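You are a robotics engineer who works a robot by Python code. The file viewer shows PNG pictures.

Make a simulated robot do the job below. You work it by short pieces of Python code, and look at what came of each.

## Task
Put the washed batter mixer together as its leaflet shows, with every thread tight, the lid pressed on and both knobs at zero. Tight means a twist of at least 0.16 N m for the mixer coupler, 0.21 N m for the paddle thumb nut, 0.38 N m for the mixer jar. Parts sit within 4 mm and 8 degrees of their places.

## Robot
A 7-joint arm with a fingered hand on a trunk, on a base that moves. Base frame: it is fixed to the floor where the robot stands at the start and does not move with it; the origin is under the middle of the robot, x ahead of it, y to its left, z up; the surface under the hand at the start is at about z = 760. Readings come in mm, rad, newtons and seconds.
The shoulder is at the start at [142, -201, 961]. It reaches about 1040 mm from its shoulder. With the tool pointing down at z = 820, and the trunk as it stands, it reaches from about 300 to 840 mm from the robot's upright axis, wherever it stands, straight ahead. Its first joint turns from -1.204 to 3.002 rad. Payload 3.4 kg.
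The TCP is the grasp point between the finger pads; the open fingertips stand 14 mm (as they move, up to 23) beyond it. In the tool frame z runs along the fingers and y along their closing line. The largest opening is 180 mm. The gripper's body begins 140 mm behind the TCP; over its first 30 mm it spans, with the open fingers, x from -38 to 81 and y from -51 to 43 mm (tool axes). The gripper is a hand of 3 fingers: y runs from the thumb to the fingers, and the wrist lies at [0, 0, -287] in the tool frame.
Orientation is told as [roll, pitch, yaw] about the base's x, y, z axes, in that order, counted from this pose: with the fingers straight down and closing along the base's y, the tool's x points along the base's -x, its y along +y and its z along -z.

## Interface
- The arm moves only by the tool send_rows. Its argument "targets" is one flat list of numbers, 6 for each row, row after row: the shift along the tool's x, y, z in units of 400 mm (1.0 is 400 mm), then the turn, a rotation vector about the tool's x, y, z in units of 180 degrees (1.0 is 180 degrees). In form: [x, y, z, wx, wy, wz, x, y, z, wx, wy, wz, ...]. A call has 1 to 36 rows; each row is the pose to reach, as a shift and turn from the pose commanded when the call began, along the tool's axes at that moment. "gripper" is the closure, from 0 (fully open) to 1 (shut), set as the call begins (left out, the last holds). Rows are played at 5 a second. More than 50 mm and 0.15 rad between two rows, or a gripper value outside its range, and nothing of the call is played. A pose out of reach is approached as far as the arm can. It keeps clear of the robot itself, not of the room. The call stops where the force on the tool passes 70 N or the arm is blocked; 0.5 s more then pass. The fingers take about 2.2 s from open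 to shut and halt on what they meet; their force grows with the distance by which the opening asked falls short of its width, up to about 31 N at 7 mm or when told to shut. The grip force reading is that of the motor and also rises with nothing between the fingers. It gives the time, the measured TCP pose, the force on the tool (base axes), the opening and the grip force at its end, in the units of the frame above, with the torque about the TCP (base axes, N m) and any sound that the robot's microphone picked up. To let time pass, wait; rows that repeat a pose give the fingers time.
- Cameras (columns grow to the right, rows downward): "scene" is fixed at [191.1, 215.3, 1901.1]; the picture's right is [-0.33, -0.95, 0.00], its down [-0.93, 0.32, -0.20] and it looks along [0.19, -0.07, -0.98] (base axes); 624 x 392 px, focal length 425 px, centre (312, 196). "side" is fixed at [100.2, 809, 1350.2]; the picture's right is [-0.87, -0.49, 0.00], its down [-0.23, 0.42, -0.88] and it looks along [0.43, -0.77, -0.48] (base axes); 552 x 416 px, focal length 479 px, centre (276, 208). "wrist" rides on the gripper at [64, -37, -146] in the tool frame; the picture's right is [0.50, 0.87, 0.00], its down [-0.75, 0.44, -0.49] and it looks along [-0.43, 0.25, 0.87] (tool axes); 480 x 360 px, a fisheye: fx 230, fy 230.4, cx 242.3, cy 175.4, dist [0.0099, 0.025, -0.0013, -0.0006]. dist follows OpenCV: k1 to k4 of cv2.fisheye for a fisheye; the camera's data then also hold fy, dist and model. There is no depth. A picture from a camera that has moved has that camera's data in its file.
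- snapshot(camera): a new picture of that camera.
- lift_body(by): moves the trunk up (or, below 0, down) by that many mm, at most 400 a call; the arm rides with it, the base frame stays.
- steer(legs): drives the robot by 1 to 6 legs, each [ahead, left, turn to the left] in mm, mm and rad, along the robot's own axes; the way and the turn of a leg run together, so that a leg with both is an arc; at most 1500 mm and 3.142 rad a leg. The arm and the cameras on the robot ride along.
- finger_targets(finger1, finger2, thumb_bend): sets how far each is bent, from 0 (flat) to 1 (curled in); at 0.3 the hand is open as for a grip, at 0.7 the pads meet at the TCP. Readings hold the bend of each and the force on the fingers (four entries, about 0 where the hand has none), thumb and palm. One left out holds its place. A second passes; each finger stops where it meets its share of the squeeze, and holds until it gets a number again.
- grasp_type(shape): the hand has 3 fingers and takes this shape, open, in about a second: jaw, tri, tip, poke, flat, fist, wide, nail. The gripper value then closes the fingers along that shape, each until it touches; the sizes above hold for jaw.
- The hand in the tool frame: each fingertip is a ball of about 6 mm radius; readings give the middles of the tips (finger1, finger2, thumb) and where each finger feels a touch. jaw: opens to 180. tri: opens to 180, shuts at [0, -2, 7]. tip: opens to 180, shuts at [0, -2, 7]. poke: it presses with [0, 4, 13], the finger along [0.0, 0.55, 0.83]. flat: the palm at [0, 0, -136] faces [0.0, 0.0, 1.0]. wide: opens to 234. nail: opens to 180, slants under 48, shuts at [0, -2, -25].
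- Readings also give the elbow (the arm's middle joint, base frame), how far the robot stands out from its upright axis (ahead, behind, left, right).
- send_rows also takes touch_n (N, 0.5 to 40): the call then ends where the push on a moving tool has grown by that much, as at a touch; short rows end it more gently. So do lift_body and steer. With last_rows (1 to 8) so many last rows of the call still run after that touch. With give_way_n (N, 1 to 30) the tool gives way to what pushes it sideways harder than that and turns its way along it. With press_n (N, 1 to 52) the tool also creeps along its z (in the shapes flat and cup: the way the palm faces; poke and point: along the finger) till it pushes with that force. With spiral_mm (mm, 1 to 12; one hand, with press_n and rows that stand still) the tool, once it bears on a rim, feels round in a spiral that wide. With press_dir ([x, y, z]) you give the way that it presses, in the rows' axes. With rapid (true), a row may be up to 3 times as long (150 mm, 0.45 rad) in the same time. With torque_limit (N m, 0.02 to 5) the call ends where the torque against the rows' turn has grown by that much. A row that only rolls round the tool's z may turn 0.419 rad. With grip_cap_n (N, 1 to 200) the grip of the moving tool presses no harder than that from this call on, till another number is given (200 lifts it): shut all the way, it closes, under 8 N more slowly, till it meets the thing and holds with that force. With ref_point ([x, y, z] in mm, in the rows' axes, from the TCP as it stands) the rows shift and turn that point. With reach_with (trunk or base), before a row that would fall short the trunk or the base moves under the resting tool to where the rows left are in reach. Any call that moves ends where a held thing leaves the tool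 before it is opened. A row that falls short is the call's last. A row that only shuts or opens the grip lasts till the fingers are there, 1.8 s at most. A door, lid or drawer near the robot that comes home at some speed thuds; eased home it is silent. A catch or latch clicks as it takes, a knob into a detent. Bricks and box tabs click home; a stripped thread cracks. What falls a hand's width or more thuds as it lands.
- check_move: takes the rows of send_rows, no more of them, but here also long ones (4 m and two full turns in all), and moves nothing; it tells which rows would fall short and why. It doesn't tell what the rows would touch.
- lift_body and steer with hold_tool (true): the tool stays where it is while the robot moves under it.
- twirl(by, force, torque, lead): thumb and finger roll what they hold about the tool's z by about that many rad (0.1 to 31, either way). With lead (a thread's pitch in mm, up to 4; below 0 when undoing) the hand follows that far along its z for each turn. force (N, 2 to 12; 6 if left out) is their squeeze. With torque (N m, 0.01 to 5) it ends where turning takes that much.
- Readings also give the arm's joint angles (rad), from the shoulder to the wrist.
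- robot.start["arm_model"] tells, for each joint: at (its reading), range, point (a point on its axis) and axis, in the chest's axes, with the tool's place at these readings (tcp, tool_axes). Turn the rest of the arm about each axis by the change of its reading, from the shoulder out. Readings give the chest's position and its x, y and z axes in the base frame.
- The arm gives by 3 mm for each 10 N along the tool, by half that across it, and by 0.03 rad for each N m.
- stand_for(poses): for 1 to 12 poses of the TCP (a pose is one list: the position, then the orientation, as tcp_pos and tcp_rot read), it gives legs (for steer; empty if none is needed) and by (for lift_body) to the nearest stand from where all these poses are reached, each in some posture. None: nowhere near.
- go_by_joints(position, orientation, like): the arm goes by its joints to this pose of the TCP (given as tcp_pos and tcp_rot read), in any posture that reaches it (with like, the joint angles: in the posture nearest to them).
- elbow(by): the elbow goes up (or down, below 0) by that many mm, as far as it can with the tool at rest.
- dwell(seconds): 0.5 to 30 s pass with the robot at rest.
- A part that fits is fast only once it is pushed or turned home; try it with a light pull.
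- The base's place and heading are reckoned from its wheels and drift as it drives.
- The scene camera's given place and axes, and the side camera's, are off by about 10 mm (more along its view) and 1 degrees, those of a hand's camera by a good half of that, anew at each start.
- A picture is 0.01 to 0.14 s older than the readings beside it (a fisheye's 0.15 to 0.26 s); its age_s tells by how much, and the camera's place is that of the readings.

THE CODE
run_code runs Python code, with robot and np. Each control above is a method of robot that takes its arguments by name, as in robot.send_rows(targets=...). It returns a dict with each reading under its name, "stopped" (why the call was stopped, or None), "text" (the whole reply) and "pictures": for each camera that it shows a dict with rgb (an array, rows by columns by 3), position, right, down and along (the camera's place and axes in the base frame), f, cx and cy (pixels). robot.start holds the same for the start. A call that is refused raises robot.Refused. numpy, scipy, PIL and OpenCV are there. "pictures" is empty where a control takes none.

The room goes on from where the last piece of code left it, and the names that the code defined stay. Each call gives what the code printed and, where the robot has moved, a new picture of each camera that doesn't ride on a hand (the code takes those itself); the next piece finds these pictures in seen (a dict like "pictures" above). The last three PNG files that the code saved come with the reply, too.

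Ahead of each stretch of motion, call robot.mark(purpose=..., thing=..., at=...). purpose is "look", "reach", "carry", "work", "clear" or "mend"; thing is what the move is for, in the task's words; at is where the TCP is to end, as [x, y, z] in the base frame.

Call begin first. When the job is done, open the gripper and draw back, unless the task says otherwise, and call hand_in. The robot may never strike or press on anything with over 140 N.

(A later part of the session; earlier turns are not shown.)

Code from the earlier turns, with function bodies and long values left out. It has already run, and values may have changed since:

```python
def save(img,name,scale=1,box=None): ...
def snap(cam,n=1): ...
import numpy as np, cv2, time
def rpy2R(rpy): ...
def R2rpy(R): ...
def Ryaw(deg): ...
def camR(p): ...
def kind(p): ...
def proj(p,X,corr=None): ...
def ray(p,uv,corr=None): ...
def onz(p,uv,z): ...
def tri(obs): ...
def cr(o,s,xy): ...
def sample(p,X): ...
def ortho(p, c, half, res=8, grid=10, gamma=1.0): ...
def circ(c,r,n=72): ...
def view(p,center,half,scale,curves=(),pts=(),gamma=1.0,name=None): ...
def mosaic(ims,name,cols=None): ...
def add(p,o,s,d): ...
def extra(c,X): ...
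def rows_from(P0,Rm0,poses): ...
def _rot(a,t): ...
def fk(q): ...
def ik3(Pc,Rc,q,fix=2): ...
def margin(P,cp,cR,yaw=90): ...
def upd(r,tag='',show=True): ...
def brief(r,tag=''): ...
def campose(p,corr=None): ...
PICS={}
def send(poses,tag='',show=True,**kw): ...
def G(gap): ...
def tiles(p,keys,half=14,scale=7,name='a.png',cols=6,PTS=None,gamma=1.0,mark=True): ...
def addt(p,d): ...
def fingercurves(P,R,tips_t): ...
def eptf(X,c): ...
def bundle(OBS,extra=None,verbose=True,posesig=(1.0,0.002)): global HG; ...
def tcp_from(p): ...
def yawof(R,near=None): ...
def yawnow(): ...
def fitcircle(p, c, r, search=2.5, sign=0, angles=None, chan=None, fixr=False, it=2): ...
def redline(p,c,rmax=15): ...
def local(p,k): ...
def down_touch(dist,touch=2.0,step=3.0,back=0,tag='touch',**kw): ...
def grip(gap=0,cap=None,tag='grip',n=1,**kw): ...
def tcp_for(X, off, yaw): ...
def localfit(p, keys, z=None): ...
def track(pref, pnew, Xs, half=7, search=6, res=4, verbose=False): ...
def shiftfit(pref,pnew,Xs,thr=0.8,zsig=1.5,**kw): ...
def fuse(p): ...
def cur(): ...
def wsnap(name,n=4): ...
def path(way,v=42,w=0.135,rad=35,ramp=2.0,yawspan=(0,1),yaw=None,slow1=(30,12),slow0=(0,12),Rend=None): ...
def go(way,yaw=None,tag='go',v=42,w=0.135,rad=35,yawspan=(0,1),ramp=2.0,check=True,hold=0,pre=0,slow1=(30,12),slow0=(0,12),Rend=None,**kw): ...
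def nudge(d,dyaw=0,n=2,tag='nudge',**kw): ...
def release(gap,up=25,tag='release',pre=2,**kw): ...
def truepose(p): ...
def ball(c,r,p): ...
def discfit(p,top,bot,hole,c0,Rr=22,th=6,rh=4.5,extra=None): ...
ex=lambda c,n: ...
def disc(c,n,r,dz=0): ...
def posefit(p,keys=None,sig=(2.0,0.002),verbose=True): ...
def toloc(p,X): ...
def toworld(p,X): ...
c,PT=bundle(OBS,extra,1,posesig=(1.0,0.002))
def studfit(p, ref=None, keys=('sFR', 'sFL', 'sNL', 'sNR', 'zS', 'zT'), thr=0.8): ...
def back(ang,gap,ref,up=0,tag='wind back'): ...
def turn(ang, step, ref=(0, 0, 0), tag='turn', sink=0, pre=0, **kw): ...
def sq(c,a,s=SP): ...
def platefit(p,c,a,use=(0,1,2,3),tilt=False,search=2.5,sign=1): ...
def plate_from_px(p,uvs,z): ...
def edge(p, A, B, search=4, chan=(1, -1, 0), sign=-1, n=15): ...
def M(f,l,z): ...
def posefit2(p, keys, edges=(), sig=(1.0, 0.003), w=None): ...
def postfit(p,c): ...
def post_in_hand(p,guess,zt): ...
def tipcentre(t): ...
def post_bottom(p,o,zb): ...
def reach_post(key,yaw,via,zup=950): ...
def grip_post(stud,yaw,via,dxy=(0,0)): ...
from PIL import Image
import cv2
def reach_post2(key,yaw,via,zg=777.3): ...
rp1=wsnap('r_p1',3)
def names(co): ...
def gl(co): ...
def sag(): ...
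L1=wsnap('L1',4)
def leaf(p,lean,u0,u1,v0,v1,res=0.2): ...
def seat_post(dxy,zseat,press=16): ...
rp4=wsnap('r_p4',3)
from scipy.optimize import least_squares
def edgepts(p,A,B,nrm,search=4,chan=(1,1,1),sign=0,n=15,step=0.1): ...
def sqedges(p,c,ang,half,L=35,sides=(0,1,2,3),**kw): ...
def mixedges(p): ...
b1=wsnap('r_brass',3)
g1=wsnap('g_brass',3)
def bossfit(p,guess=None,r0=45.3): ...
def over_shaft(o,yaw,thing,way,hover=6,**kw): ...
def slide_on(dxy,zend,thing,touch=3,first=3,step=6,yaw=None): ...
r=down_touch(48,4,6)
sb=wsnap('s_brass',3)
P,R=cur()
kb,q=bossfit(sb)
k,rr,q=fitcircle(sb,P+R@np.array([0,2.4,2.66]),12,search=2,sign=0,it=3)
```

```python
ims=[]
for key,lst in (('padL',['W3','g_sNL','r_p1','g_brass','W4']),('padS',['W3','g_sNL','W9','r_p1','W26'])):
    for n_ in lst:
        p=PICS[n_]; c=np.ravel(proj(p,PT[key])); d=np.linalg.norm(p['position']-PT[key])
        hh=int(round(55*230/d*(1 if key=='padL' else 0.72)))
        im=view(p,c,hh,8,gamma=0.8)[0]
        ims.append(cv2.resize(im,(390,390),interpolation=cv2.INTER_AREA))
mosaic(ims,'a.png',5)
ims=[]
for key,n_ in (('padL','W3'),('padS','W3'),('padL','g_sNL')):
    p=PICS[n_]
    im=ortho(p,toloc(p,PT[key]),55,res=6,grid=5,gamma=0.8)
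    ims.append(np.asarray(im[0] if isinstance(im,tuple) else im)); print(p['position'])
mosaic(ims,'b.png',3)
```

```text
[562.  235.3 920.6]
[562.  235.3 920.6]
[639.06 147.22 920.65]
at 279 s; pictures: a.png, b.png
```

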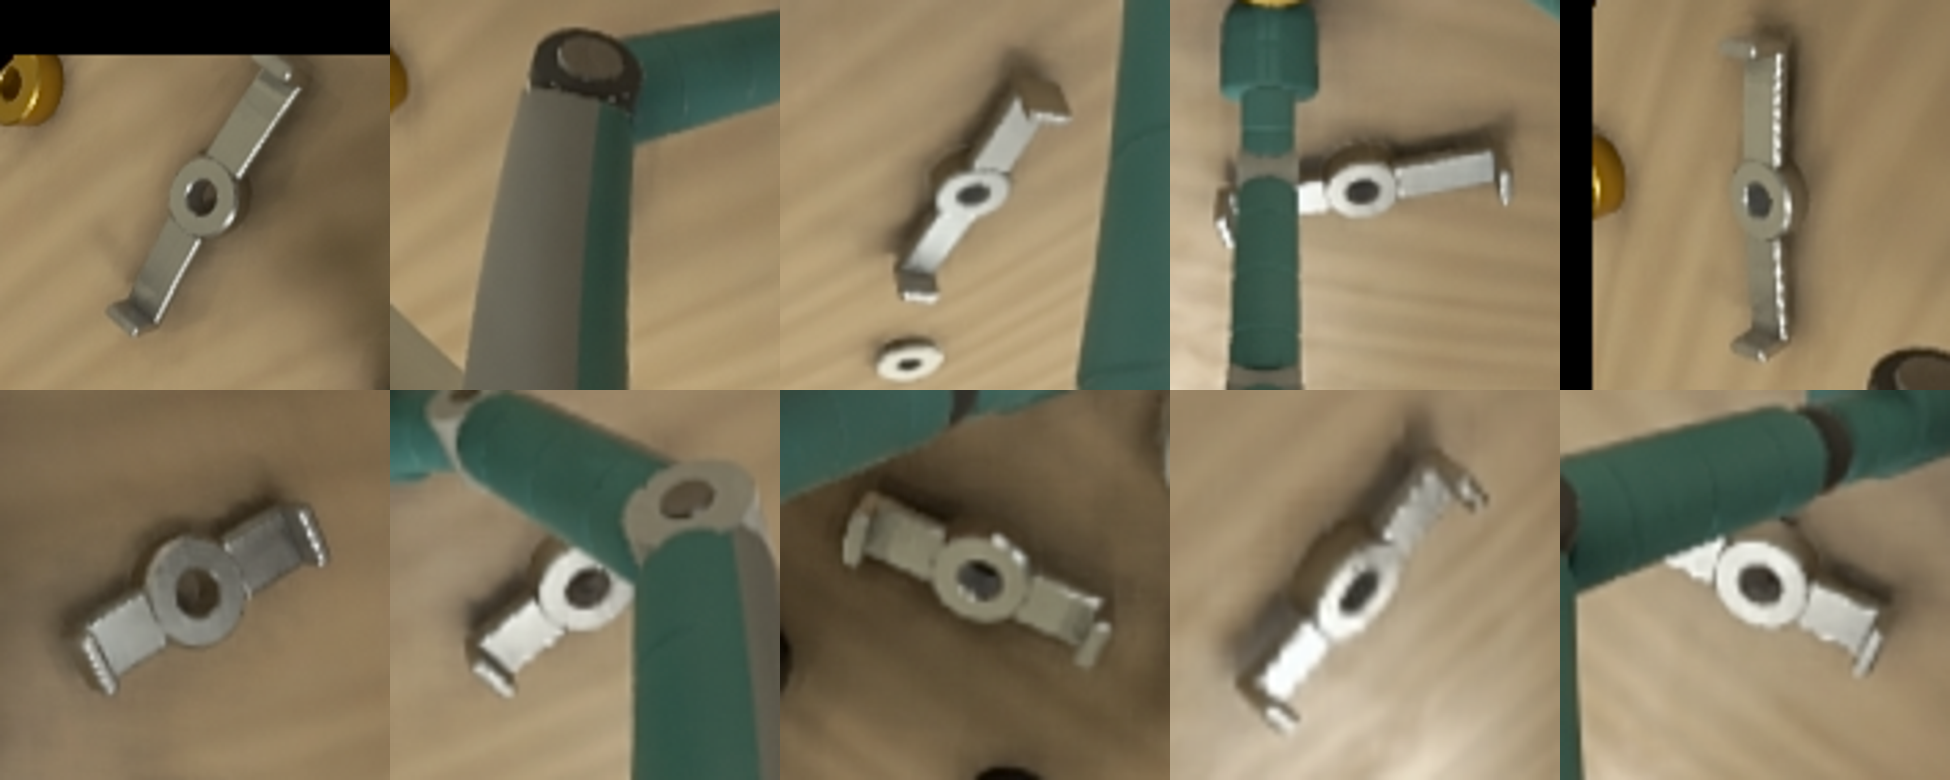

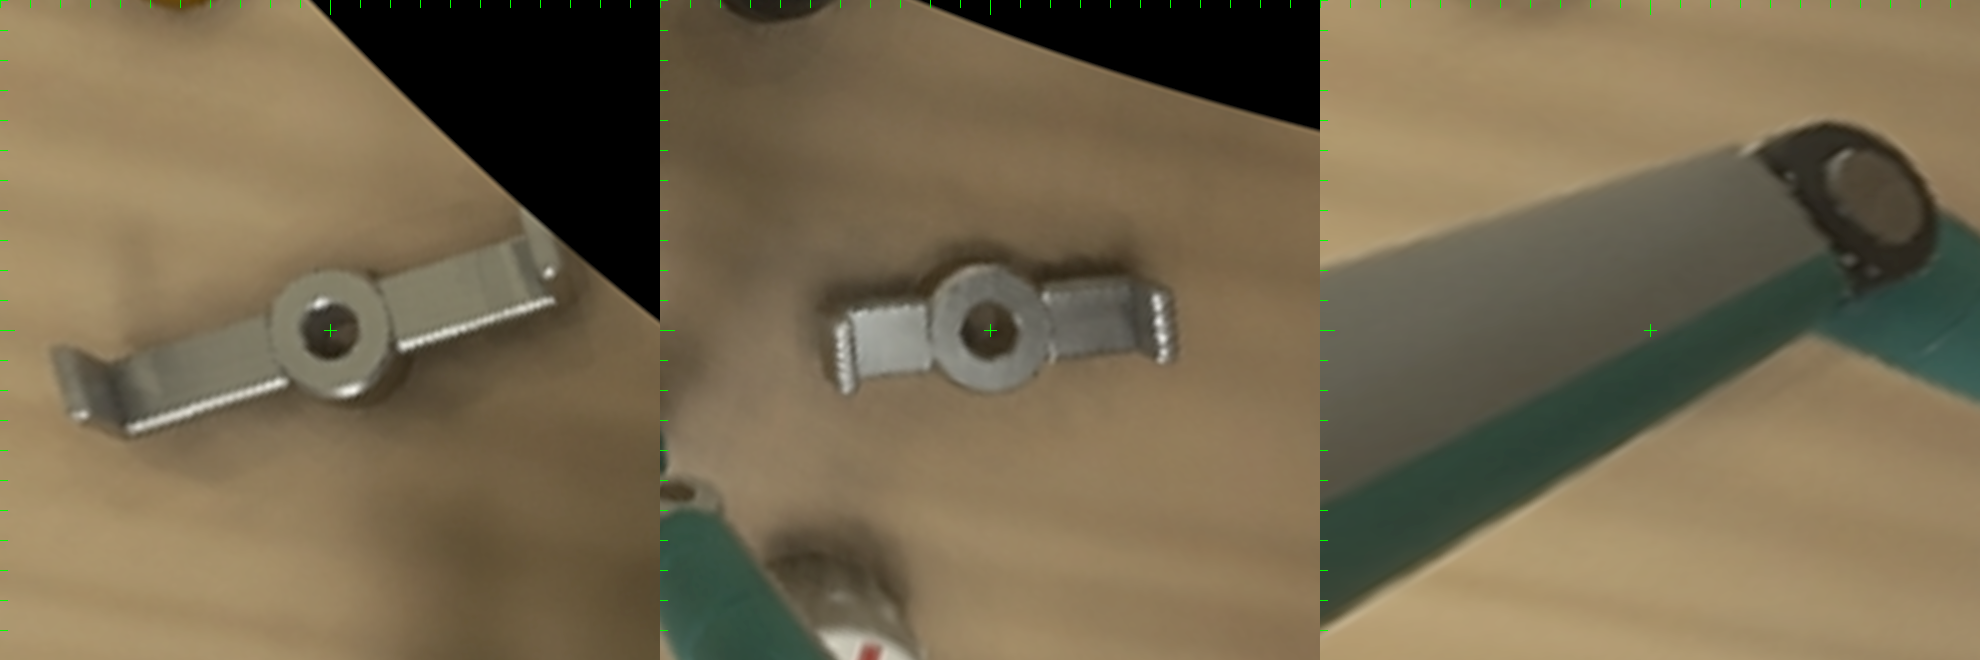

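```python
X=PT['padL']; yw=107; tg=X-Ryaw(yw)@np.array([0,-1.0,0])
robot.mark(purpose='reach',thing='long paddle',at=[float(tg[0]),float(tg[1]),774.])
P,R=cur()
r=go([(P[0],P[1],1030),(585,110,1030),(tg[0],tg[1],870),(tg[0],tg[1],779)],yaw=yw,pre=2,slow0=(10,12),rad=(14,70,45),yawspan=(0.2,0.85),gripper=G(48),tag='to padL')
print(r.get('heard'))
a1=wsnap('r_padL',3); P,R=cur()
def padfit(p,X,ang,L=(14,33)):
    k,rr,q=fitcircle(p,X,4.8,search=3,sign=0,it=3); P,R=p['tcp'],p['Rt']
    a=np.radians(ang); t_=np.array([np.cos(a),np.sin(a),0]); n_=np.array([-t_[1],t_[0],0]); res=[]
    for sn in (1,-1):
        pts=[]
        for st in (1,-1):
            e=edgepts(p,k+sn*6*n_+st*L[0]*t_-[0,0,0.7],k+sn*6*n_+st*L[1]*t_-[0,0,0.7],n_,search=3,chan=(1,1,1),n=10)
            pts+=[((x[0]-k)@t_,(x[0]-k)@n_) for x in e]
        pts=np.array(pts)
        f=least_squares(lambda w:w[0]+w[1]*pts[:,0]-pts[:,1],[np.median(pts[:,1]),0],loss='cauchy',f_scale=0.25)
        res.append((round(f.x[0],2),round(ang+np.degrees(f.x[1]),2),int((abs(f.fun)<0.4).sum())))
    print('hole',k,round(rr,2),q,'tool',(k-P)@R,res); return k,res
k,res=padfit(a1,X,107)
im=view(a1,(240,160),80,6,gamma=0.8,name='a.png',curves=[circ(k,4.8),circ(k,10.3)])
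```

```text
[to padL] t=285.0 P=[622.6 309.3 780.6] rpy=[ -0.29   0.06 106.63] F=[-0.2 -0.7 -0.4] T=[-0.04, 0.03, -0.03] gap=48.4 ff=0.0 stop=None
     tips [[26.6, 15.8, 7.7], [-25.5, 14.2, 7.0], [-0.3, -31.6, 6.7]] ffs [0.1, 0.0, 0.0, 0.0, 0.1, 0.0] q [ 1.88  0.08 -1.8   1.09 -1.38  1.42  0.7 ]
     >> joints allow a turn about the tool's z of: [2.269, -3.665]
None
r_padL tcp [622.27 309.16 779.92] rpy [ -0.17   0.06 106.62]
hole [622.25 308.83 768.74] 4.8 (72, 72, 0.1) tool [ 0.29  0.15 11.18] [(np.float64(5.42), np.float64(107.03), 18), (np.float64(-5.64), np.float64(106.56), 20)]
a.png origin (160, 80) scale 6
at 285 s; pictures: scene, side, a.png
```

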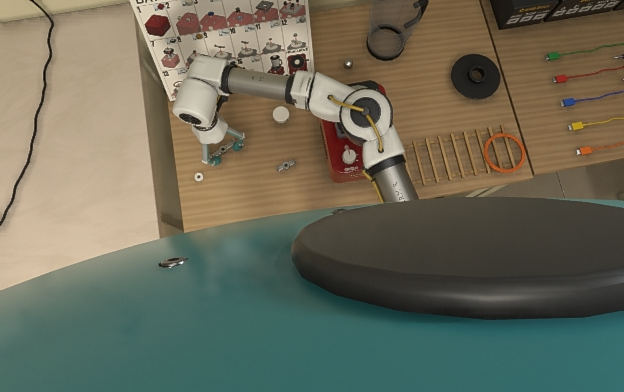

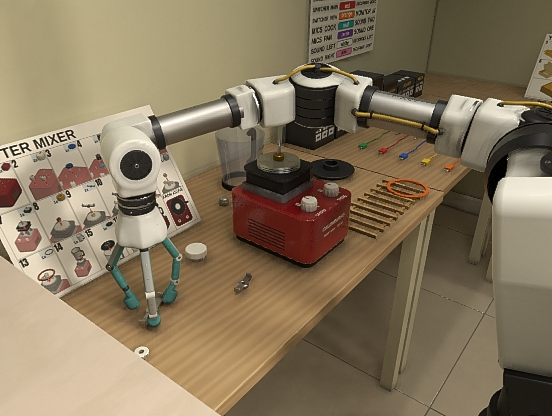

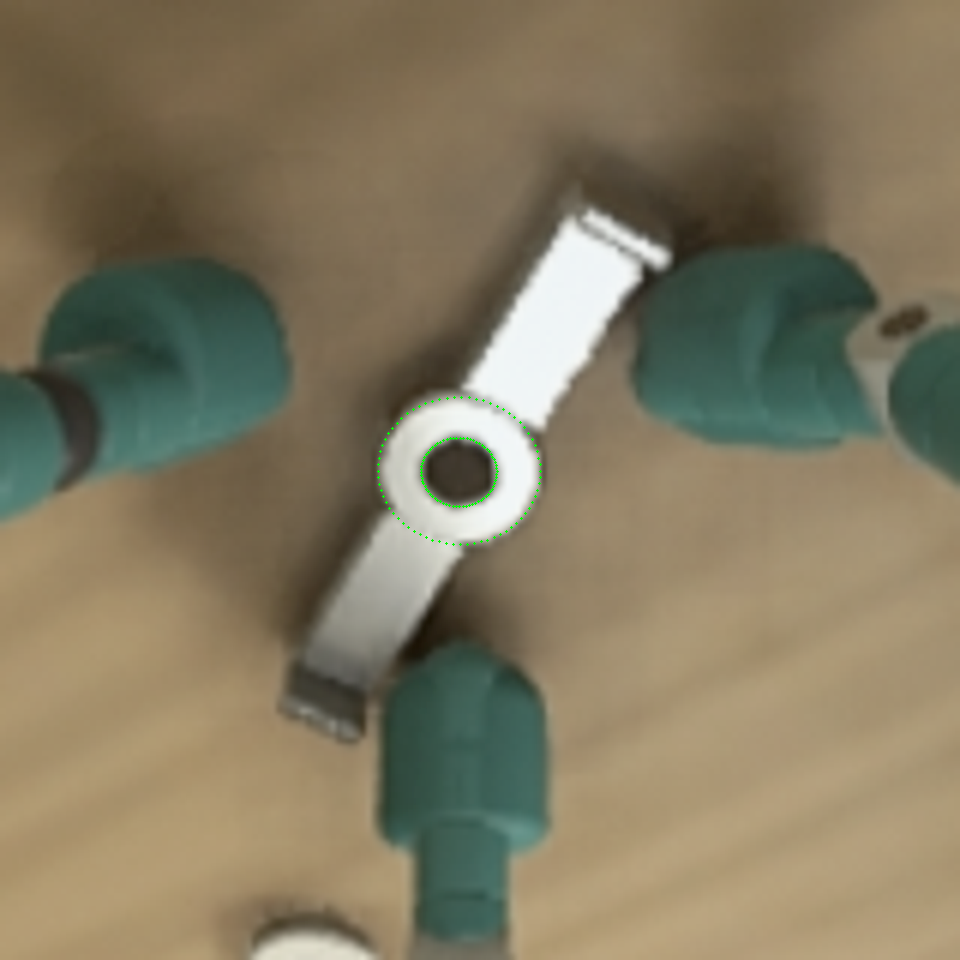

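```python
r=down_touch(9,1.5,2)
r=grip(0,cap=12)
a2=wsnap('g_padL',3); P,R=cur()
k,res=padfit(a2,np.array([P[0],P[1],768.7]),107)
im=view(a2,(240,160),80,6,gamma=0.8,name='a.png',curves=[circ(k,4.8),circ(k,10.3)])
```

```text
[touch] t=286.5 P=[621.8 309.8 774.4] rpy=[ -0.29   0.06 106.63] F=[0.  1.4 0.7] T=[-0.01, 0.04, -0.03] gap=48.4 ff=0.1 stop=stopped in row 5: the force on the tool changed by as much as was asked; the commanded pose now lies on the row's line, as far along as the tool got
     tips [[27.9, 15.4, 7.4], [-25.5, 14.2, 7.0], [-0.3, -31.6, 6.7]] ffs [0.1, 0.7, 0.0, 0.0, 0.1, 0.0] q [ 1.87  0.08 -1.8   1.09 -1.39  1.42  0.7 ]
     >> touch: [-, [-26.8, 16.6, 15.2], -] | joints allow a turn about the tool's z of: [2.269, -3.665] | stopped in row 5: the force on the tool changed by as much as was asked; the commanded pose now lies on the row's line, as far along as the tool got
[grip] t=288.2 P=[622.  309.6 774. ] rpy=[ -0.34   0.06 106.63] F=[-0.1  0.1  0.7] T=[0.02, -0.03, 0.02] gap=19.8 ff=12.2 stop=None
     tips [[9.5, 6.8, 6.4], [-9.2, 8.5, 6.8], [0.1, -16.5, 7.3]] ffs [9.0, 9.8, 0.0, 0.0, 13.0, 0.0] q [ 1.87  0.08 -1.8   1.09 -1.39  1.42  0.7 ]
     >> mean force: [-0.03, -0.05, 0.41] | touch: [[6.9, 4.2, 6.2], [-8.1, 6.4, 6.1], [0.2, -13.3, 6.8]] | joints allow a turn about the tool's z of: [2.269, -3.665]
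g_padL tcp [621.81 309.39 774.12] rpy [ -0.29   0.02 106.73]
hole [624.4  311.48 768.7 ] 4.89 (72, 72, 0.09) tool [-1.26 -3.05  5.43] [(np.float64(3.66), np.float64(107.29), 11), (np.float64(-5.85), np.float64(110.75), 18)]
a.png origin (160, 80) scale 6
at 288 s; pictures: scene, side, a.png
```

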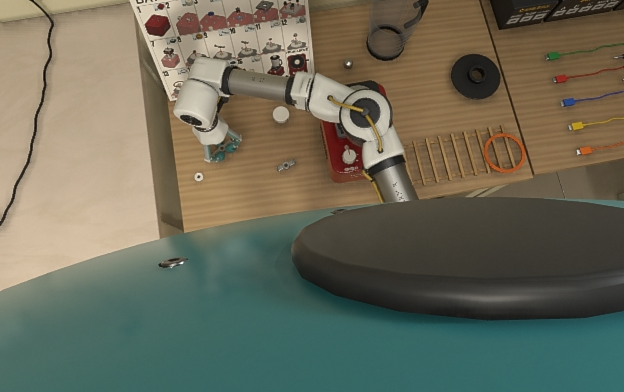

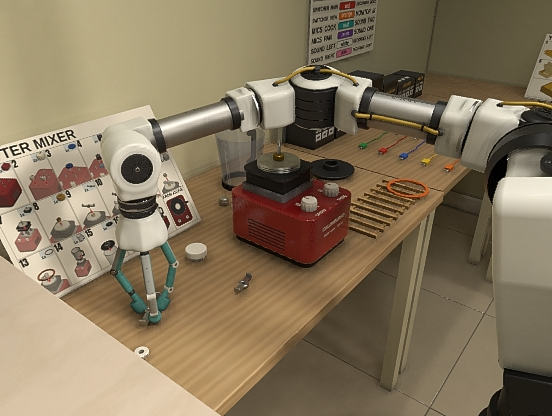

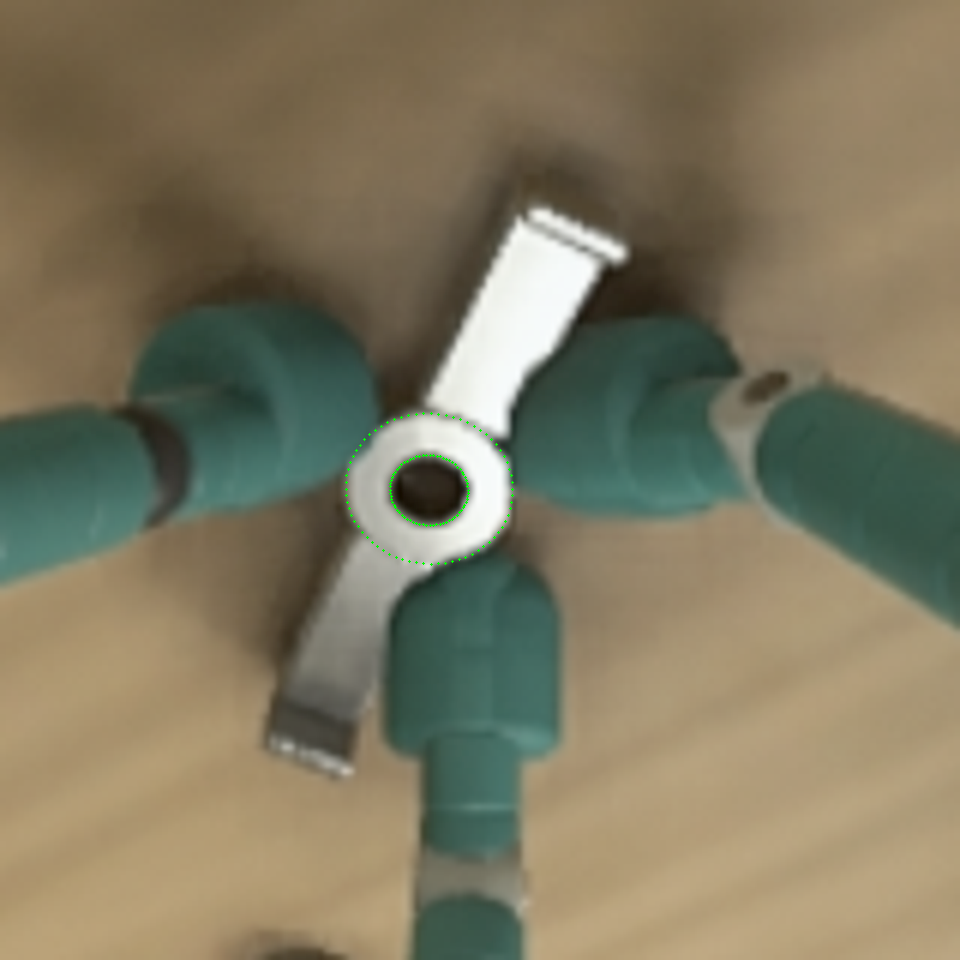

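```python
P,R=cur()
robot.mark(purpose='carry',thing='long paddle',at=[553.7,-46.4,1015.])
r=send([(P+[0,0,z],R) for z in (5,13,22,30)],'lift')
a3=wsnap('l_padL',3); P,R=cur()
k,res=padfit(a3,P+R@np.array([-1.2,-3,5.43]),110.5)
im=view(a3,(240,160),80,6,gamma=0.8,name='a.png',curves=[circ(k,4.8),circ(k,10.3)])
```

```text
[lift] t=289.6 P=[622.7 308.7 804.4] rpy=[ -0.29   0.06 106.63] F=[ 0.4 -0.5 -0.7] T=[-0.02, 0.04, -0.04] gap=19.4 ff=12.2 stop=None
     tips [[8.0, 5.7, 6.3], [-11.0, 6.0, 6.9], [-0.1, -18.4, 7.2]] ffs [8.2, 11.1, 0.1, 0.0, 14.6, 0.0] q [ 1.91  0.08 -1.78  1.09 -1.37  1.46  0.69]
     >> touch: [[5.6, 3.4, 5.8], [-8.7, 3.9, 7.1], [0.5, -15.0, 7.0]] | joints allow a turn about the tool's z of: [2.269, -3.665]
l_padL tcp [622.42 308.71 804.73] rpy [ -0.3    0.1  106.61]
hole [625.58 311.74 799.31] 5.03 (72, 72, 0.1) tool [-2.01 -3.86  5.43] [(np.float64(5.41), np.float64(109.31), 7), (np.float64(-6.27), np.float64(108.24), 17)]
a.png origin (160, 80) scale 6
at 290 s; pictures: scene, side, a.png
```

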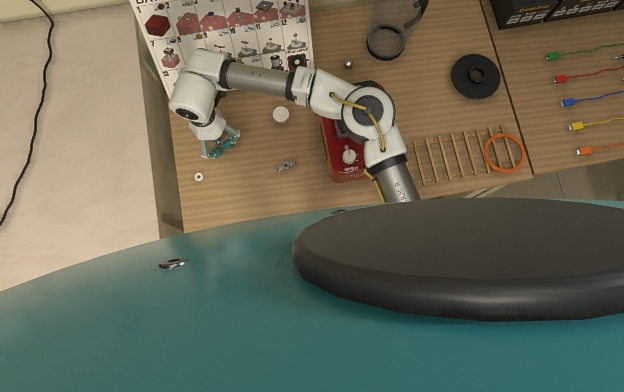

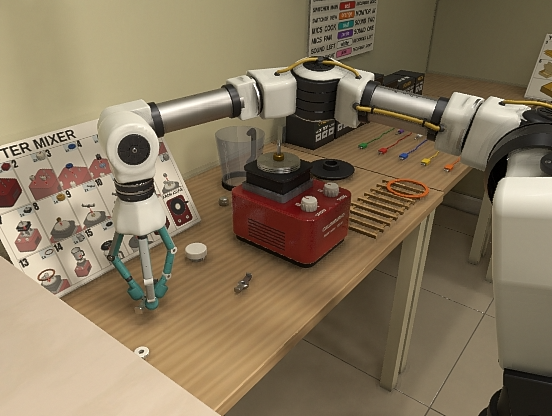

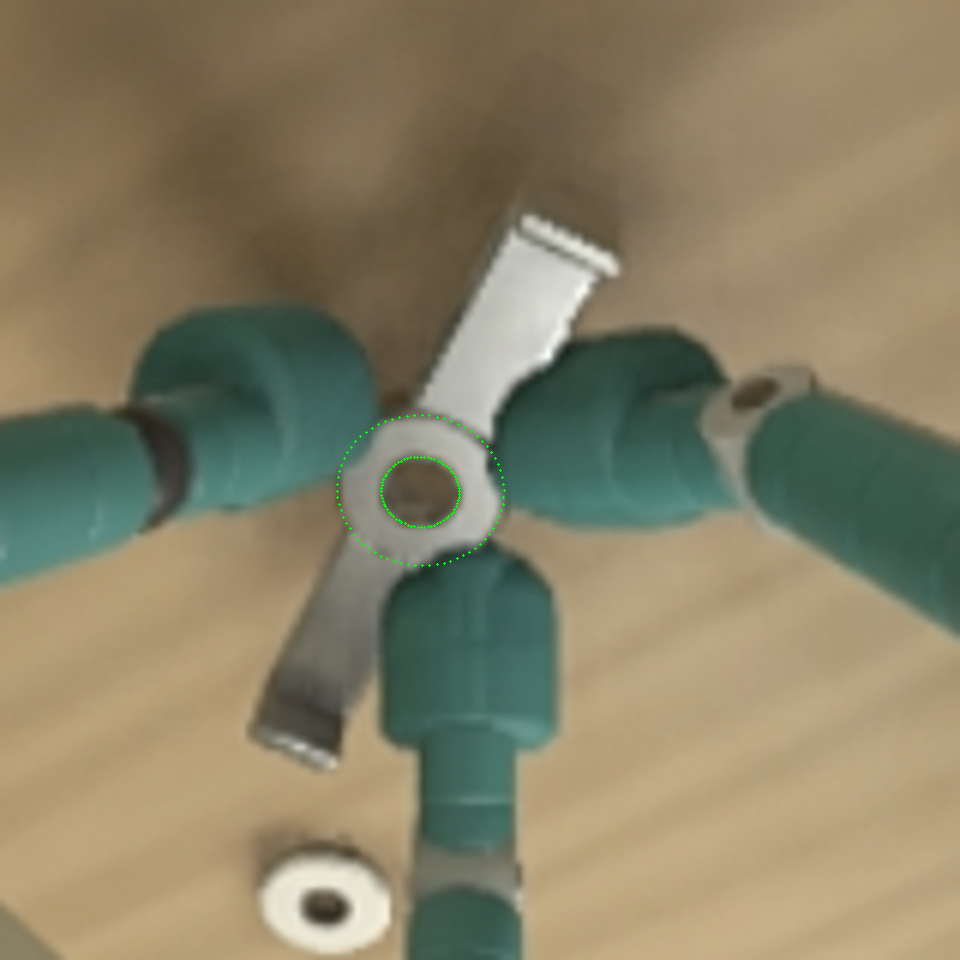

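```python
a4=wsnap('l_padL2',3)
ims=[view(p,(232,162),52,6,gamma=0.9)[0] for p in (a2,a3,a4)]
mosaic(ims,'a.png',3)
for p in (a2,a3,a4):
    P,R=p['tcp'],p['Rt']
    k,rr,q=fitcircle(p,P+R@np.array([-1.6,-3.4,5.43]),4.9,search=2,sign=0,it=3)
    k2,r2,q2=fitcircle(p,k,10.2,search=1.5,sign=-1,it=3)
    print((k-P)@R,rr,q,(k2-P)@R,r2,q2)
d_=snap('side',6)
Image.fromarray(np.clip((d_['rgb']/255.)**0.7*255,0,255).astype(np.uint8)).crop((115,275,185,335)).resize((980,840),Image.BICUBIC).save('b.png')
```

```text
l_padL2 tcp [622.42 308.71 804.73] rpy [ -0.3    0.1  106.61]
[-1.25 -3.05  5.43] 4.881953517128161 (72, 72, 0.1) [-1.45 -3.    5.43] 9.984327254217607 (53, 72, 0.2)
[-2.01 -3.87  5.43] 5.028451568205178 (72, 72, 0.1) [-2.15 -3.75  5.43] 9.697238698924618 (38, 72, 0.29)
[-2.01 -3.86  5.43] 5.0315828627525185 (72, 72, 0.1) [-2.17 -3.75  5.43] 9.711252028353634 (39, 72, 0.26)
at 290 s; pictures: a.png, b.png
```

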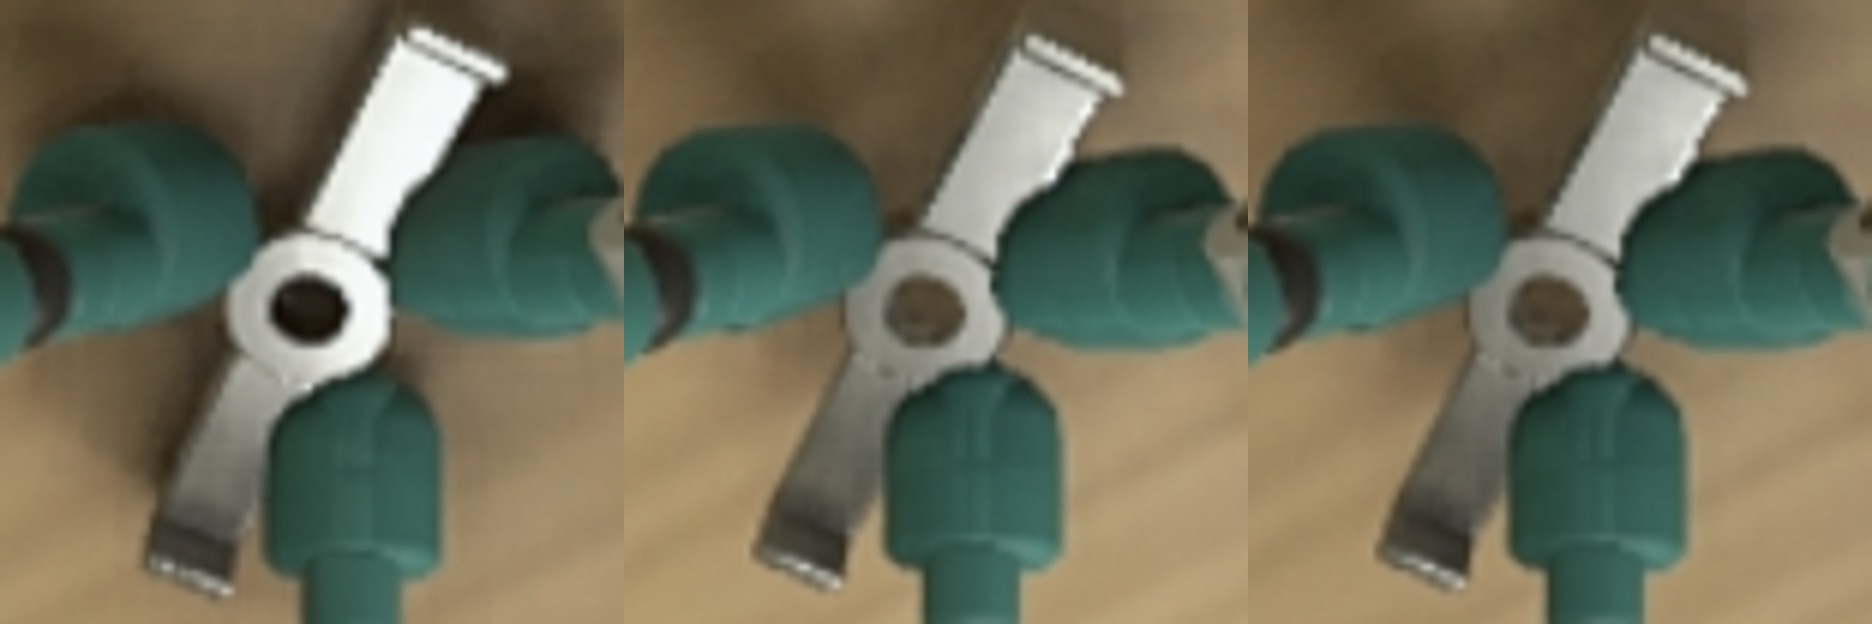

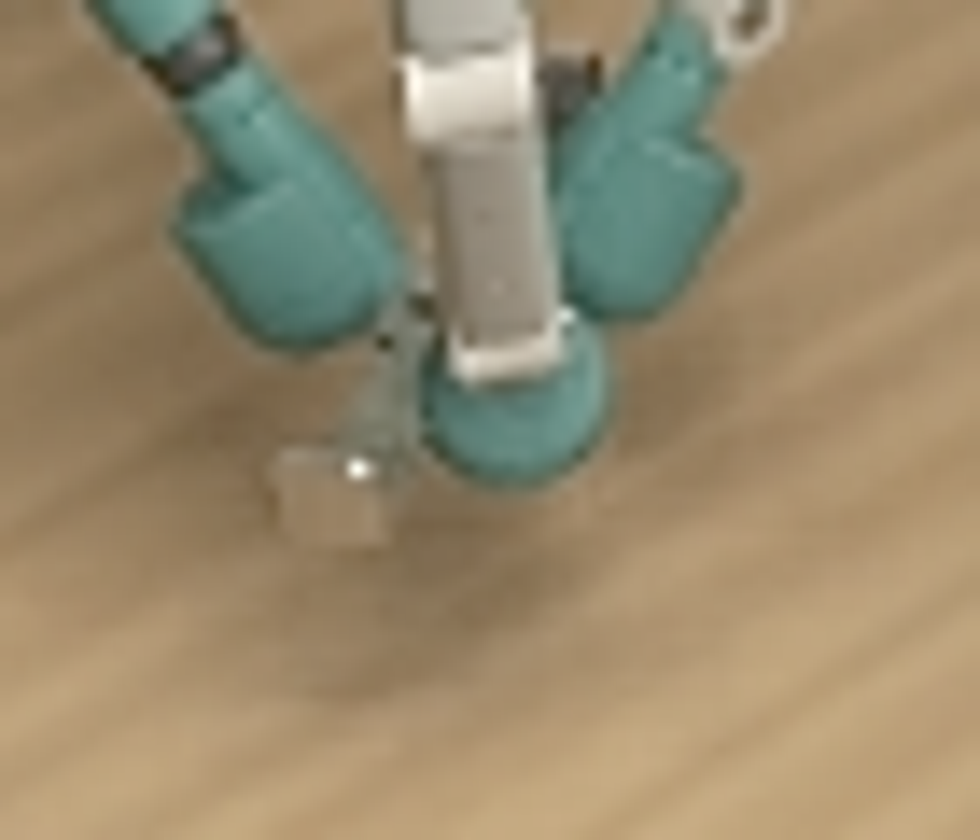

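```python
P,R=cur()
robot.mark(purpose='mend',thing='long paddle',at=[float(P[0]),float(P[1]),776.])
r=send([(P+[0,0,-z],R) for z in (10,20,26,28.5)],'set down')
P,R=cur()
r=send([(P+[0,0,z],R) for z in (0,0,8,18,24)],'release',gripper=G(44))
r=robot.grasp_type(shape='nail'); upd(r,'nail')
a5=wsnap('n_padL',3); P,R=cur()
k,res=padfit(a5,np.array([625,311.5,768.7]),109)
im=view(a5,(240,160),110,4,gamma=0.8,name='a.png',curves=[circ(k,4.8),circ(k,10.3)])
```

```text
[set down] t=290.8 P=[622.3 307.9 776.6] rpy=[ -0.29   0.06 106.63] F=[ 0.2  0.3 -0.2] T=[-0.03, 0.02, 0.01] gap=19.7 ff=12.0 stop=None
     tips [[8.4, 4.8, 5.7], [-11.8, 6.5, 5.8], [-0.1, -18.4, 7.2]] ffs [7.4, 11.4, 0.1, 0.1, 15.3, 0.1] q [ 1.87  0.08 -1.8   1.09 -1.39  1.42  0.7 ]
     >> touch: [[6.1, 2.2, 6.9], [-9.3, 2.6, 6.0], [-0.7, -16.1, 6.7]] | joints allow a turn about the tool's z of: [2.269, -3.665]
[release] t=293.2 P=[621.9 307.6 801.4] rpy=[ -0.29   0.06 106.63] F=[-0.3  0.1  0.1] T=[0.0, -0.02, -0.01] gap=43.1 ff=0.1 stop=None
     tips [[23.6, 13.6, 8.1], [-23.3, 14.0, 6.5], [1.1, -29.5, 7.7]] ffs [0.0, 0.0, 0.0, 0.0, 0.1, 0.0] q [ 1.9   0.08 -1.78  1.1  -1.37  1.45  0.7 ]
     >> joints allow a turn about the tool's z of: [2.269, -3.665]
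[nail] t=294.1 P=[622.1 307.8 801.7] rpy=[ -0.34   0.06 106.63] F=[ 0.7 -1.1  0.1] T=[-0.02, -0.01, -0.02] gap=178.8 ff=0.1 stop=None
     tips [[83.3, 47.3, 7.3], [-82.8, 48.7, 6.5], [-0.4, -96.0, 6.3]] ffs [0.0, 0.0, 0.0, 0.0, 0.1, 0.0] q [ 1.9   0.08 -1.78  1.09 -1.37  1.45  0.7 ]
n_padL tcp [621.81 307.94 801.3 ] rpy [ -0.25  -0.02 106.74]
hole [625.89 311.62 768.7 ] 4.81 (72, 72, 0.1) tool [-2.33 -4.83 32.62] [(np.float64(5.75), np.float64(110.03), 18), (np.float64(-5.85), np.float64(110.22), 20)]
a.png origin (130, 50) scale 4
at 294 s; pictures: scene, side, a.png
```

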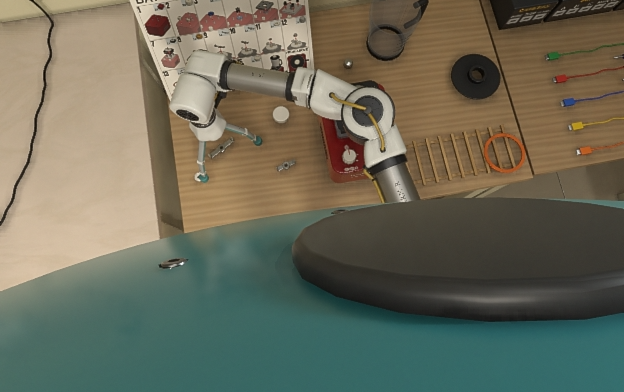

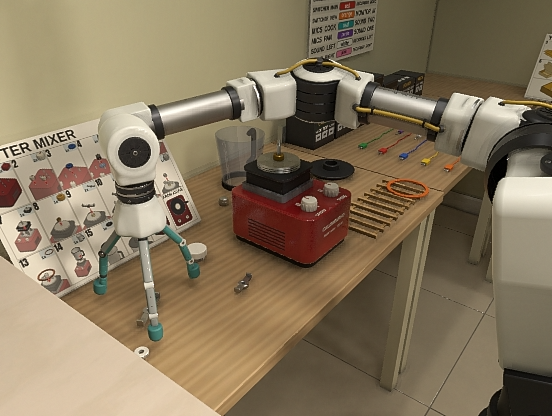

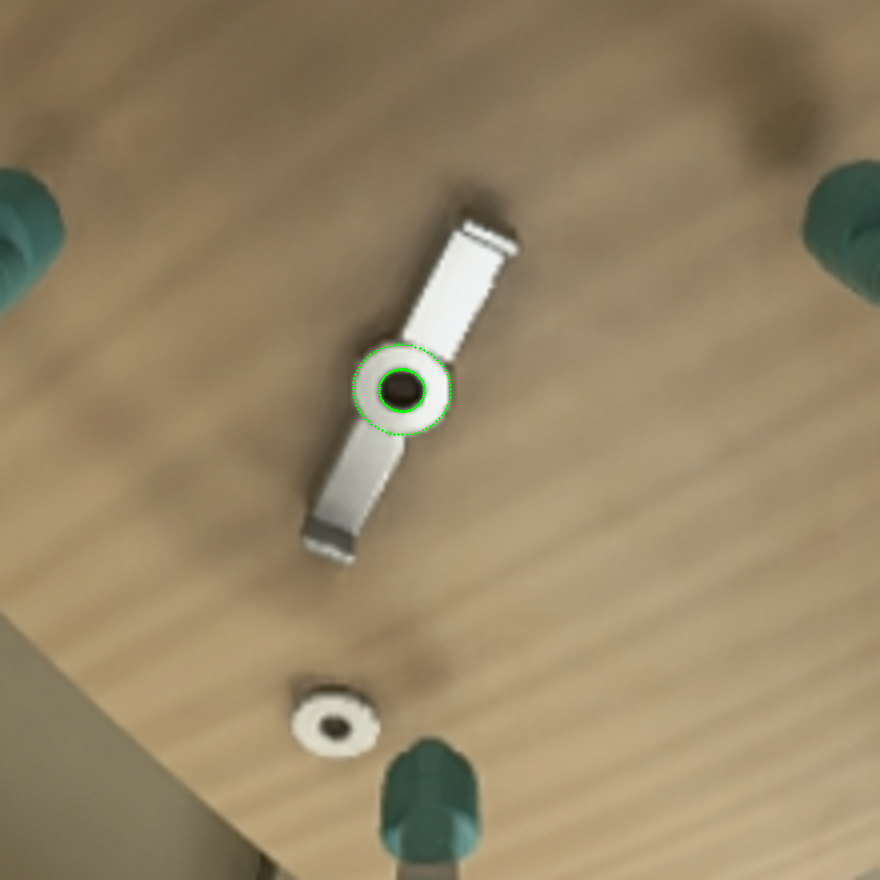

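```python
robot.mark(purpose='reach',thing='long paddle',at=[float(k[0]),float(k[1]),742.])
P,R=cur(); Rr=Ryaw(110); tg=k-Rr@np.array([0,-1.5,0])
zs=[799,796,794,792,790,788,786,784,782,770,758,749]
rows=[]
for i,z in enumerate(zs):
    a=min(1,(i+1)/6); rows.append((np.array([P[0]+(tg[0]-P[0])*a,P[1]+(tg[1]-P[1])*a,z]),Ryaw(106.7+3.3*a)))
r=send(rows,'narrow',gripper=G(46.5))
a6=wsnap('n_padL2',3); P,R=cur()
k,res=padfit(a6,k,110)
im=view(a6,(240,185),110,4,gamma=0.8,name='a.png',curves=[circ(k,4.8),circ(k,10.3)])
```

```text
[narrow] t=297.1 P=[625.3 311.7 748.2] rpy=[ -0.06  -0.23 109.84] F=[-0.6 -0.2  0.2] T=[0.0, 0.01, 0.0] gap=46.3 ff=0.0 stop=None
     tips [[25.4, 14.8, -25.6], [-24.8, 14.8, -24.9], [0.2, -29.8, -25.1]] ffs [0.0, 0.1, 0.0, 0.1, 0.0, 0.0] q [ 1.83  0.06 -1.81  1.06 -1.41  1.39  0.63]
     >> joints allow a turn about the tool's z of: [2.443, -3.491]
n_padL2 tcp [625.02 312.12 747.85] rpy [ -0.1   -0.16 109.86]
hole [626.61 311.08 768.7 ] 4.86 (72, 72, 0.08) tool [  1.46  -1.18 -20.86] [(np.float64(5.38), np.float64(110.37), 20), (np.float64(-5.58), np.float64(110.02), 17)]
a.png origin (130, 75) scale 4
at 297 s; pictures: scene, side, a.png
```

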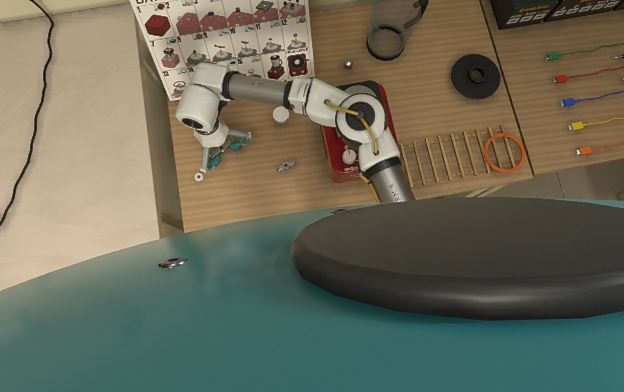

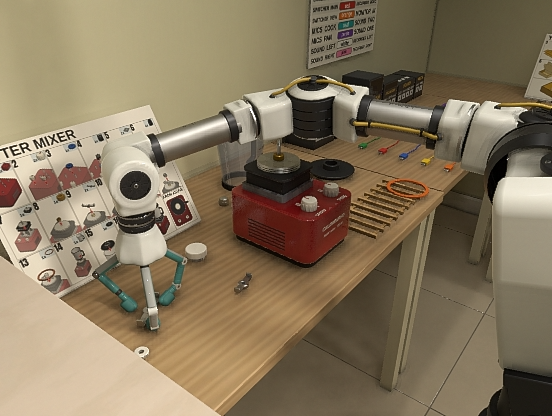

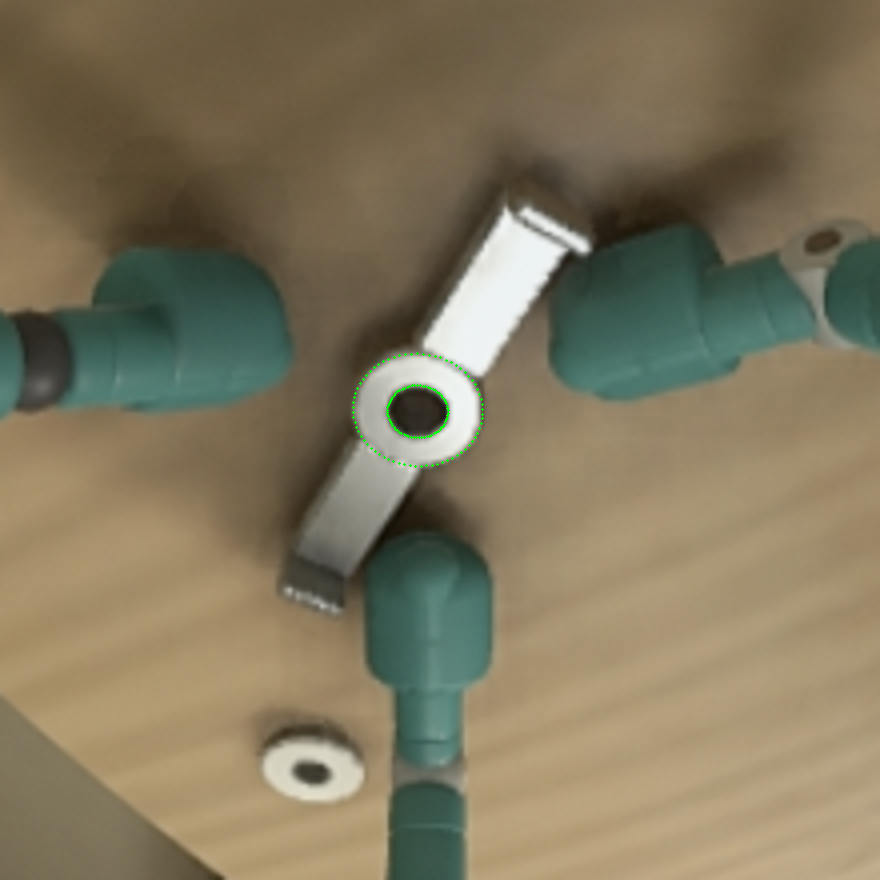

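```python
r=down_touch(10,2,2)
r=grip(0,cap=5,press_n=3)
a7=wsnap('n_padL3',3); P,R=cur()
k,res=padfit(a7,np.array([P[0],P[1],768.7]),110); o7=(k-P)@R
robot.mark(purpose='carry',thing='long paddle',at=[553.7,-46.4,985.])
r=send([(P+[0,0,z],R) for z in (8,16,24,32)],'lift')
a8=wsnap('n_padL4',3); P,R=cur()
k,res=padfit(a8,P+R@o7,110)
ims=[view(p,(236,185),62,6,gamma=0.9)[0] for p in (a7,a8)]
mosaic(ims,'a.png',2)
```

```text
[touch] t=298.7 P=[625.4 312.1 740.9] rpy=[ -0.11  -0.23 109.84] F=[1.2 1.5 0.3] T=[-0.01, -0.03, 0.04] gap=46.5 ff=0.1 stop=stopped in row 5: the force on the tool changed by as much as was asked; the commanded pose now lies on the row's line, as far along as the tool got
     tips [[25.4, 14.8, -25.6], [-24.8, 14.8, -24.9], [0.2, -29.8, -25.1]] ffs [0.0, 0.0, 0.0, 0.1, 1.0, 0.0] q [ 1.82  0.06 -1.81  1.06 -1.42  1.38  0.63]
     >> touch: [-, -, [1.0, -29.4, -17.8]] | joints allow a turn about the tool's z of: [2.443, -3.491] | stopped in row 5: the force on the tool changed by as much as was asked; the commanded pose now lies on the row's line, as far along as the tool got
[grip] t=301.1 P=[625.3 312.9 741. ] rpy=[ -0.11  -0.23 109.84] F=[-0.5  0.5  2.4] T=[0.0, -0.06, 0.04] gap=22.4 ff=5.4 stop=None
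     tips [[12.0, 7.6, -24.7], [-12.7, 8.0, -26.0], [0.0, -18.3, -25.7]] ffs [3.8, 1.7, 0.0, 0.1, 8.0, 0.1] q [ 1.82  0.06 -1.81  1.06 -1.42  1.38  0.63]
     >> touch: [[11.2, 3.8, -25.5], [-12.7, 2.5, -26.3], [1.2, -14.9, -22.9]] | joints allow a turn about the tool's z of: [2.443, -3.491]
n_padL3 tcp [625.32 312.72 741.15] rpy [ -0.25  -0.23 109.75]
hole [627.82 312.81 768.7 ] 4.92 (72, 72, 0.08) tool [  0.65  -2.51 -27.54] [(np.float64(5.35), np.float64(108.75), 11), (np.float64(-5.55), np.float64(108.41), 15)]
[lift] t=302.6 P=[626.4 311.4 771.6] rpy=[ -0.06  -0.23 109.84] F=[ 0.2  0.  -0.3] T=[-0.01, -0.01, 0.02] gap=22.0 ff=4.8 stop=None
     tips [[12.2, 7.1, -24.9], [-12.7, 8.0, -26.0], [-0.7, -19.3, -24.9]] ffs [3.9, 1.7, 0.0, 0.0, 5.3, 0.0] q [ 1.86  0.07 -1.79  1.07 -1.4   1.42  0.63]
     >> touch: [[10.7, 3.0, -25.5], [-12.9, 3.0, -25.9], [-0.1, -15.5, -24.4]] | joints allow a turn about the tool's z of: [2.443, -3.491]
n_padL4 tcp [625.72 311.52 771.84] rpy [ -0.08  -0.21 109.77]
hole [629.02 311.82 799.38] 4.93 (72, 72, 0.1) tool [  0.73  -3.24 -27.54] [(np.float64(4.77), np.float64(108.67), 8), (np.float64(-6.2), np.float64(108.2), 17)]
at 303 s; pictures: scene, side, a.png
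```

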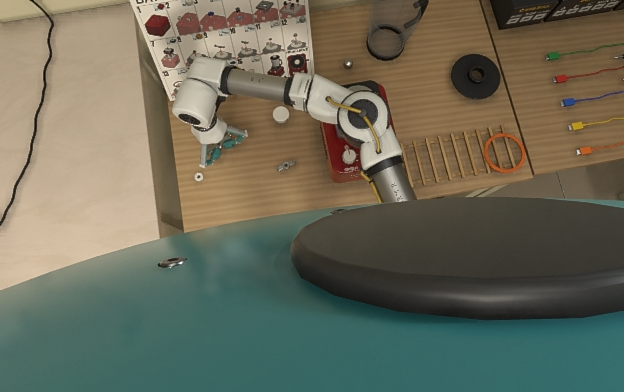

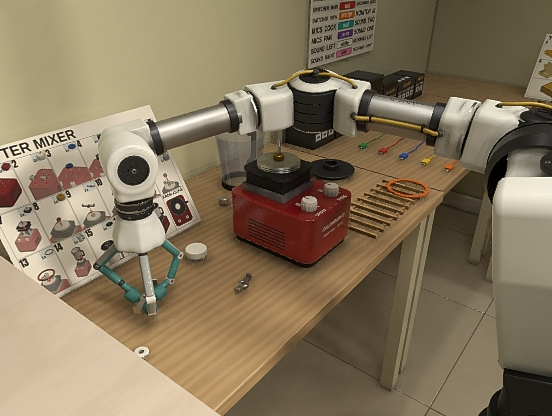

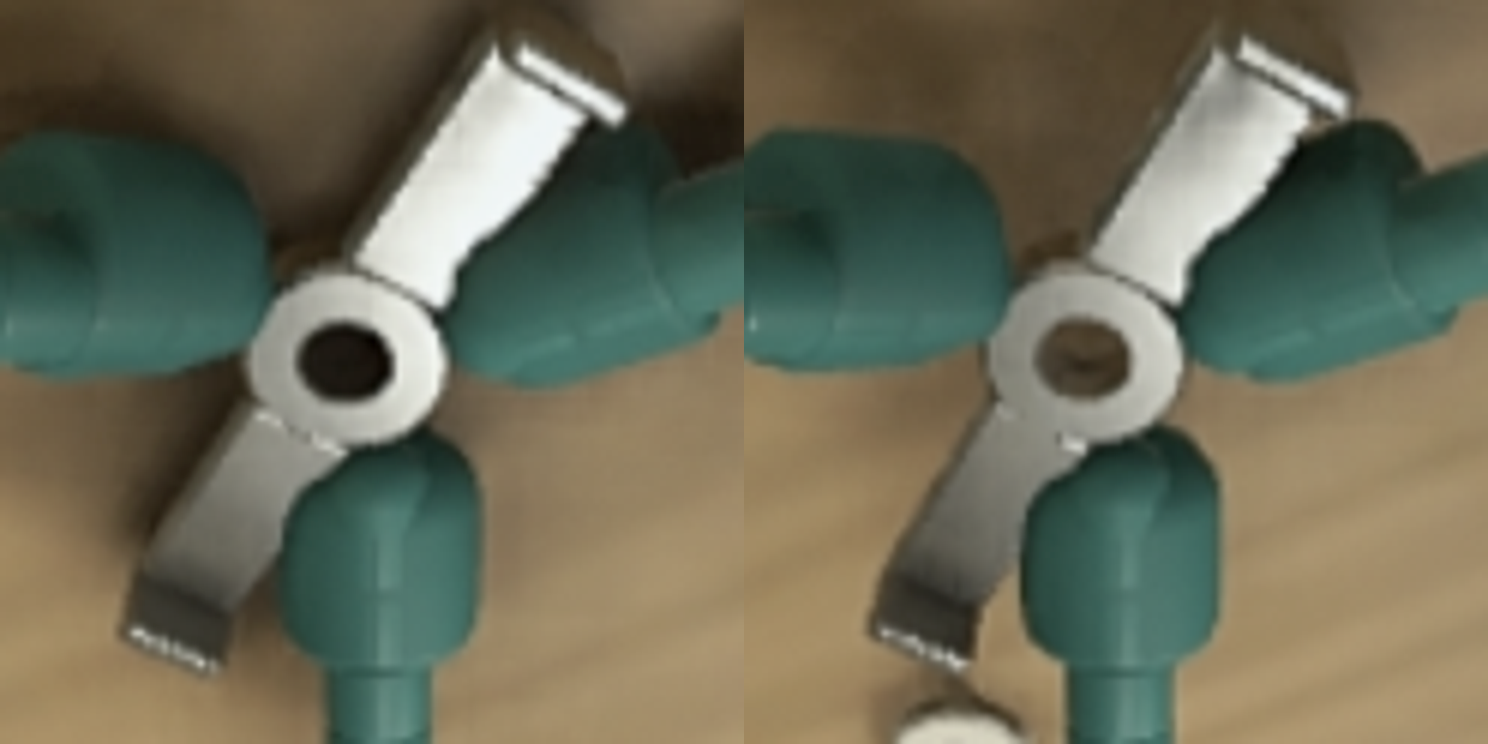

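```python
ZS=995.4
P,R=cur()
oL=np.array([0.6,-3.1,-19.2])
r=over_shaft(oL,82.3,'long paddle',[(P[0],P[1],850),(590,130,1000)],rad=(50,70,14),yawspan=(0,0.8),hover=5)
hL=wsnap('h_padL',3); P,R=cur()
kb,q=bossfit(hL); print(kb,q)
k,res=padfit(hL,P+R@np.array([0.6,-3.1,-27.2]),81)
print('need',kb-k)
im=view(hL,(240,165),90,5,gamma=0.8,name='a.png',curves=[circ(k,4.9),circ(k,10.1),circ(kb,45.3),circ(kb+[0,0,10],12),circ(kb+[0,0,44.5],3)])
```

```text
[over shaft] t=306.5 P=[551.1 -43.5 982.6] rpy=[-0.17  0.23 82.68] F=[0.  0.2 0.3] T=[-0.01, 0.0, 0.0] gap=22.2 ff=5.2 stop=None
     tips [[12.2, 7.1, -24.9], [-15.0, 7.0, -24.9], [-0.7, -19.3, -24.9]] ffs [4.1, 2.1, 0.1, 0.0, 6.2, 0.1] q [ 2.17  0.91 -1.67  1.59 -1.32  1.79  0.83]
     >> touch: [[12.0, 2.5, -25.5], [-13.8, 1.6, -25.1], [0.9, -15.1, -24.7]] | joints allow a turn about the tool's z of: [2.269, -3.84]
h_padL tcp [551.17 -43.69 982.48] rpy [-0.16  0.26 82.72]
[553.47 -45.95 951.31] (41, 72, 0.15)
hole [ 554.02  -44.62 1009.69] 4.6 (60, 72, 0.1) tool [  0.68  -3.02 -27.2 ] [(np.float64(4.19), np.float64(79.34), 9), (np.float64(-6.55), np.float64(79.02), 19)]
need [ -0.55  -1.33 -58.38]
a.png origin (150, 75) scale 5
at 306 s; pictures: scene, side, a.png
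```

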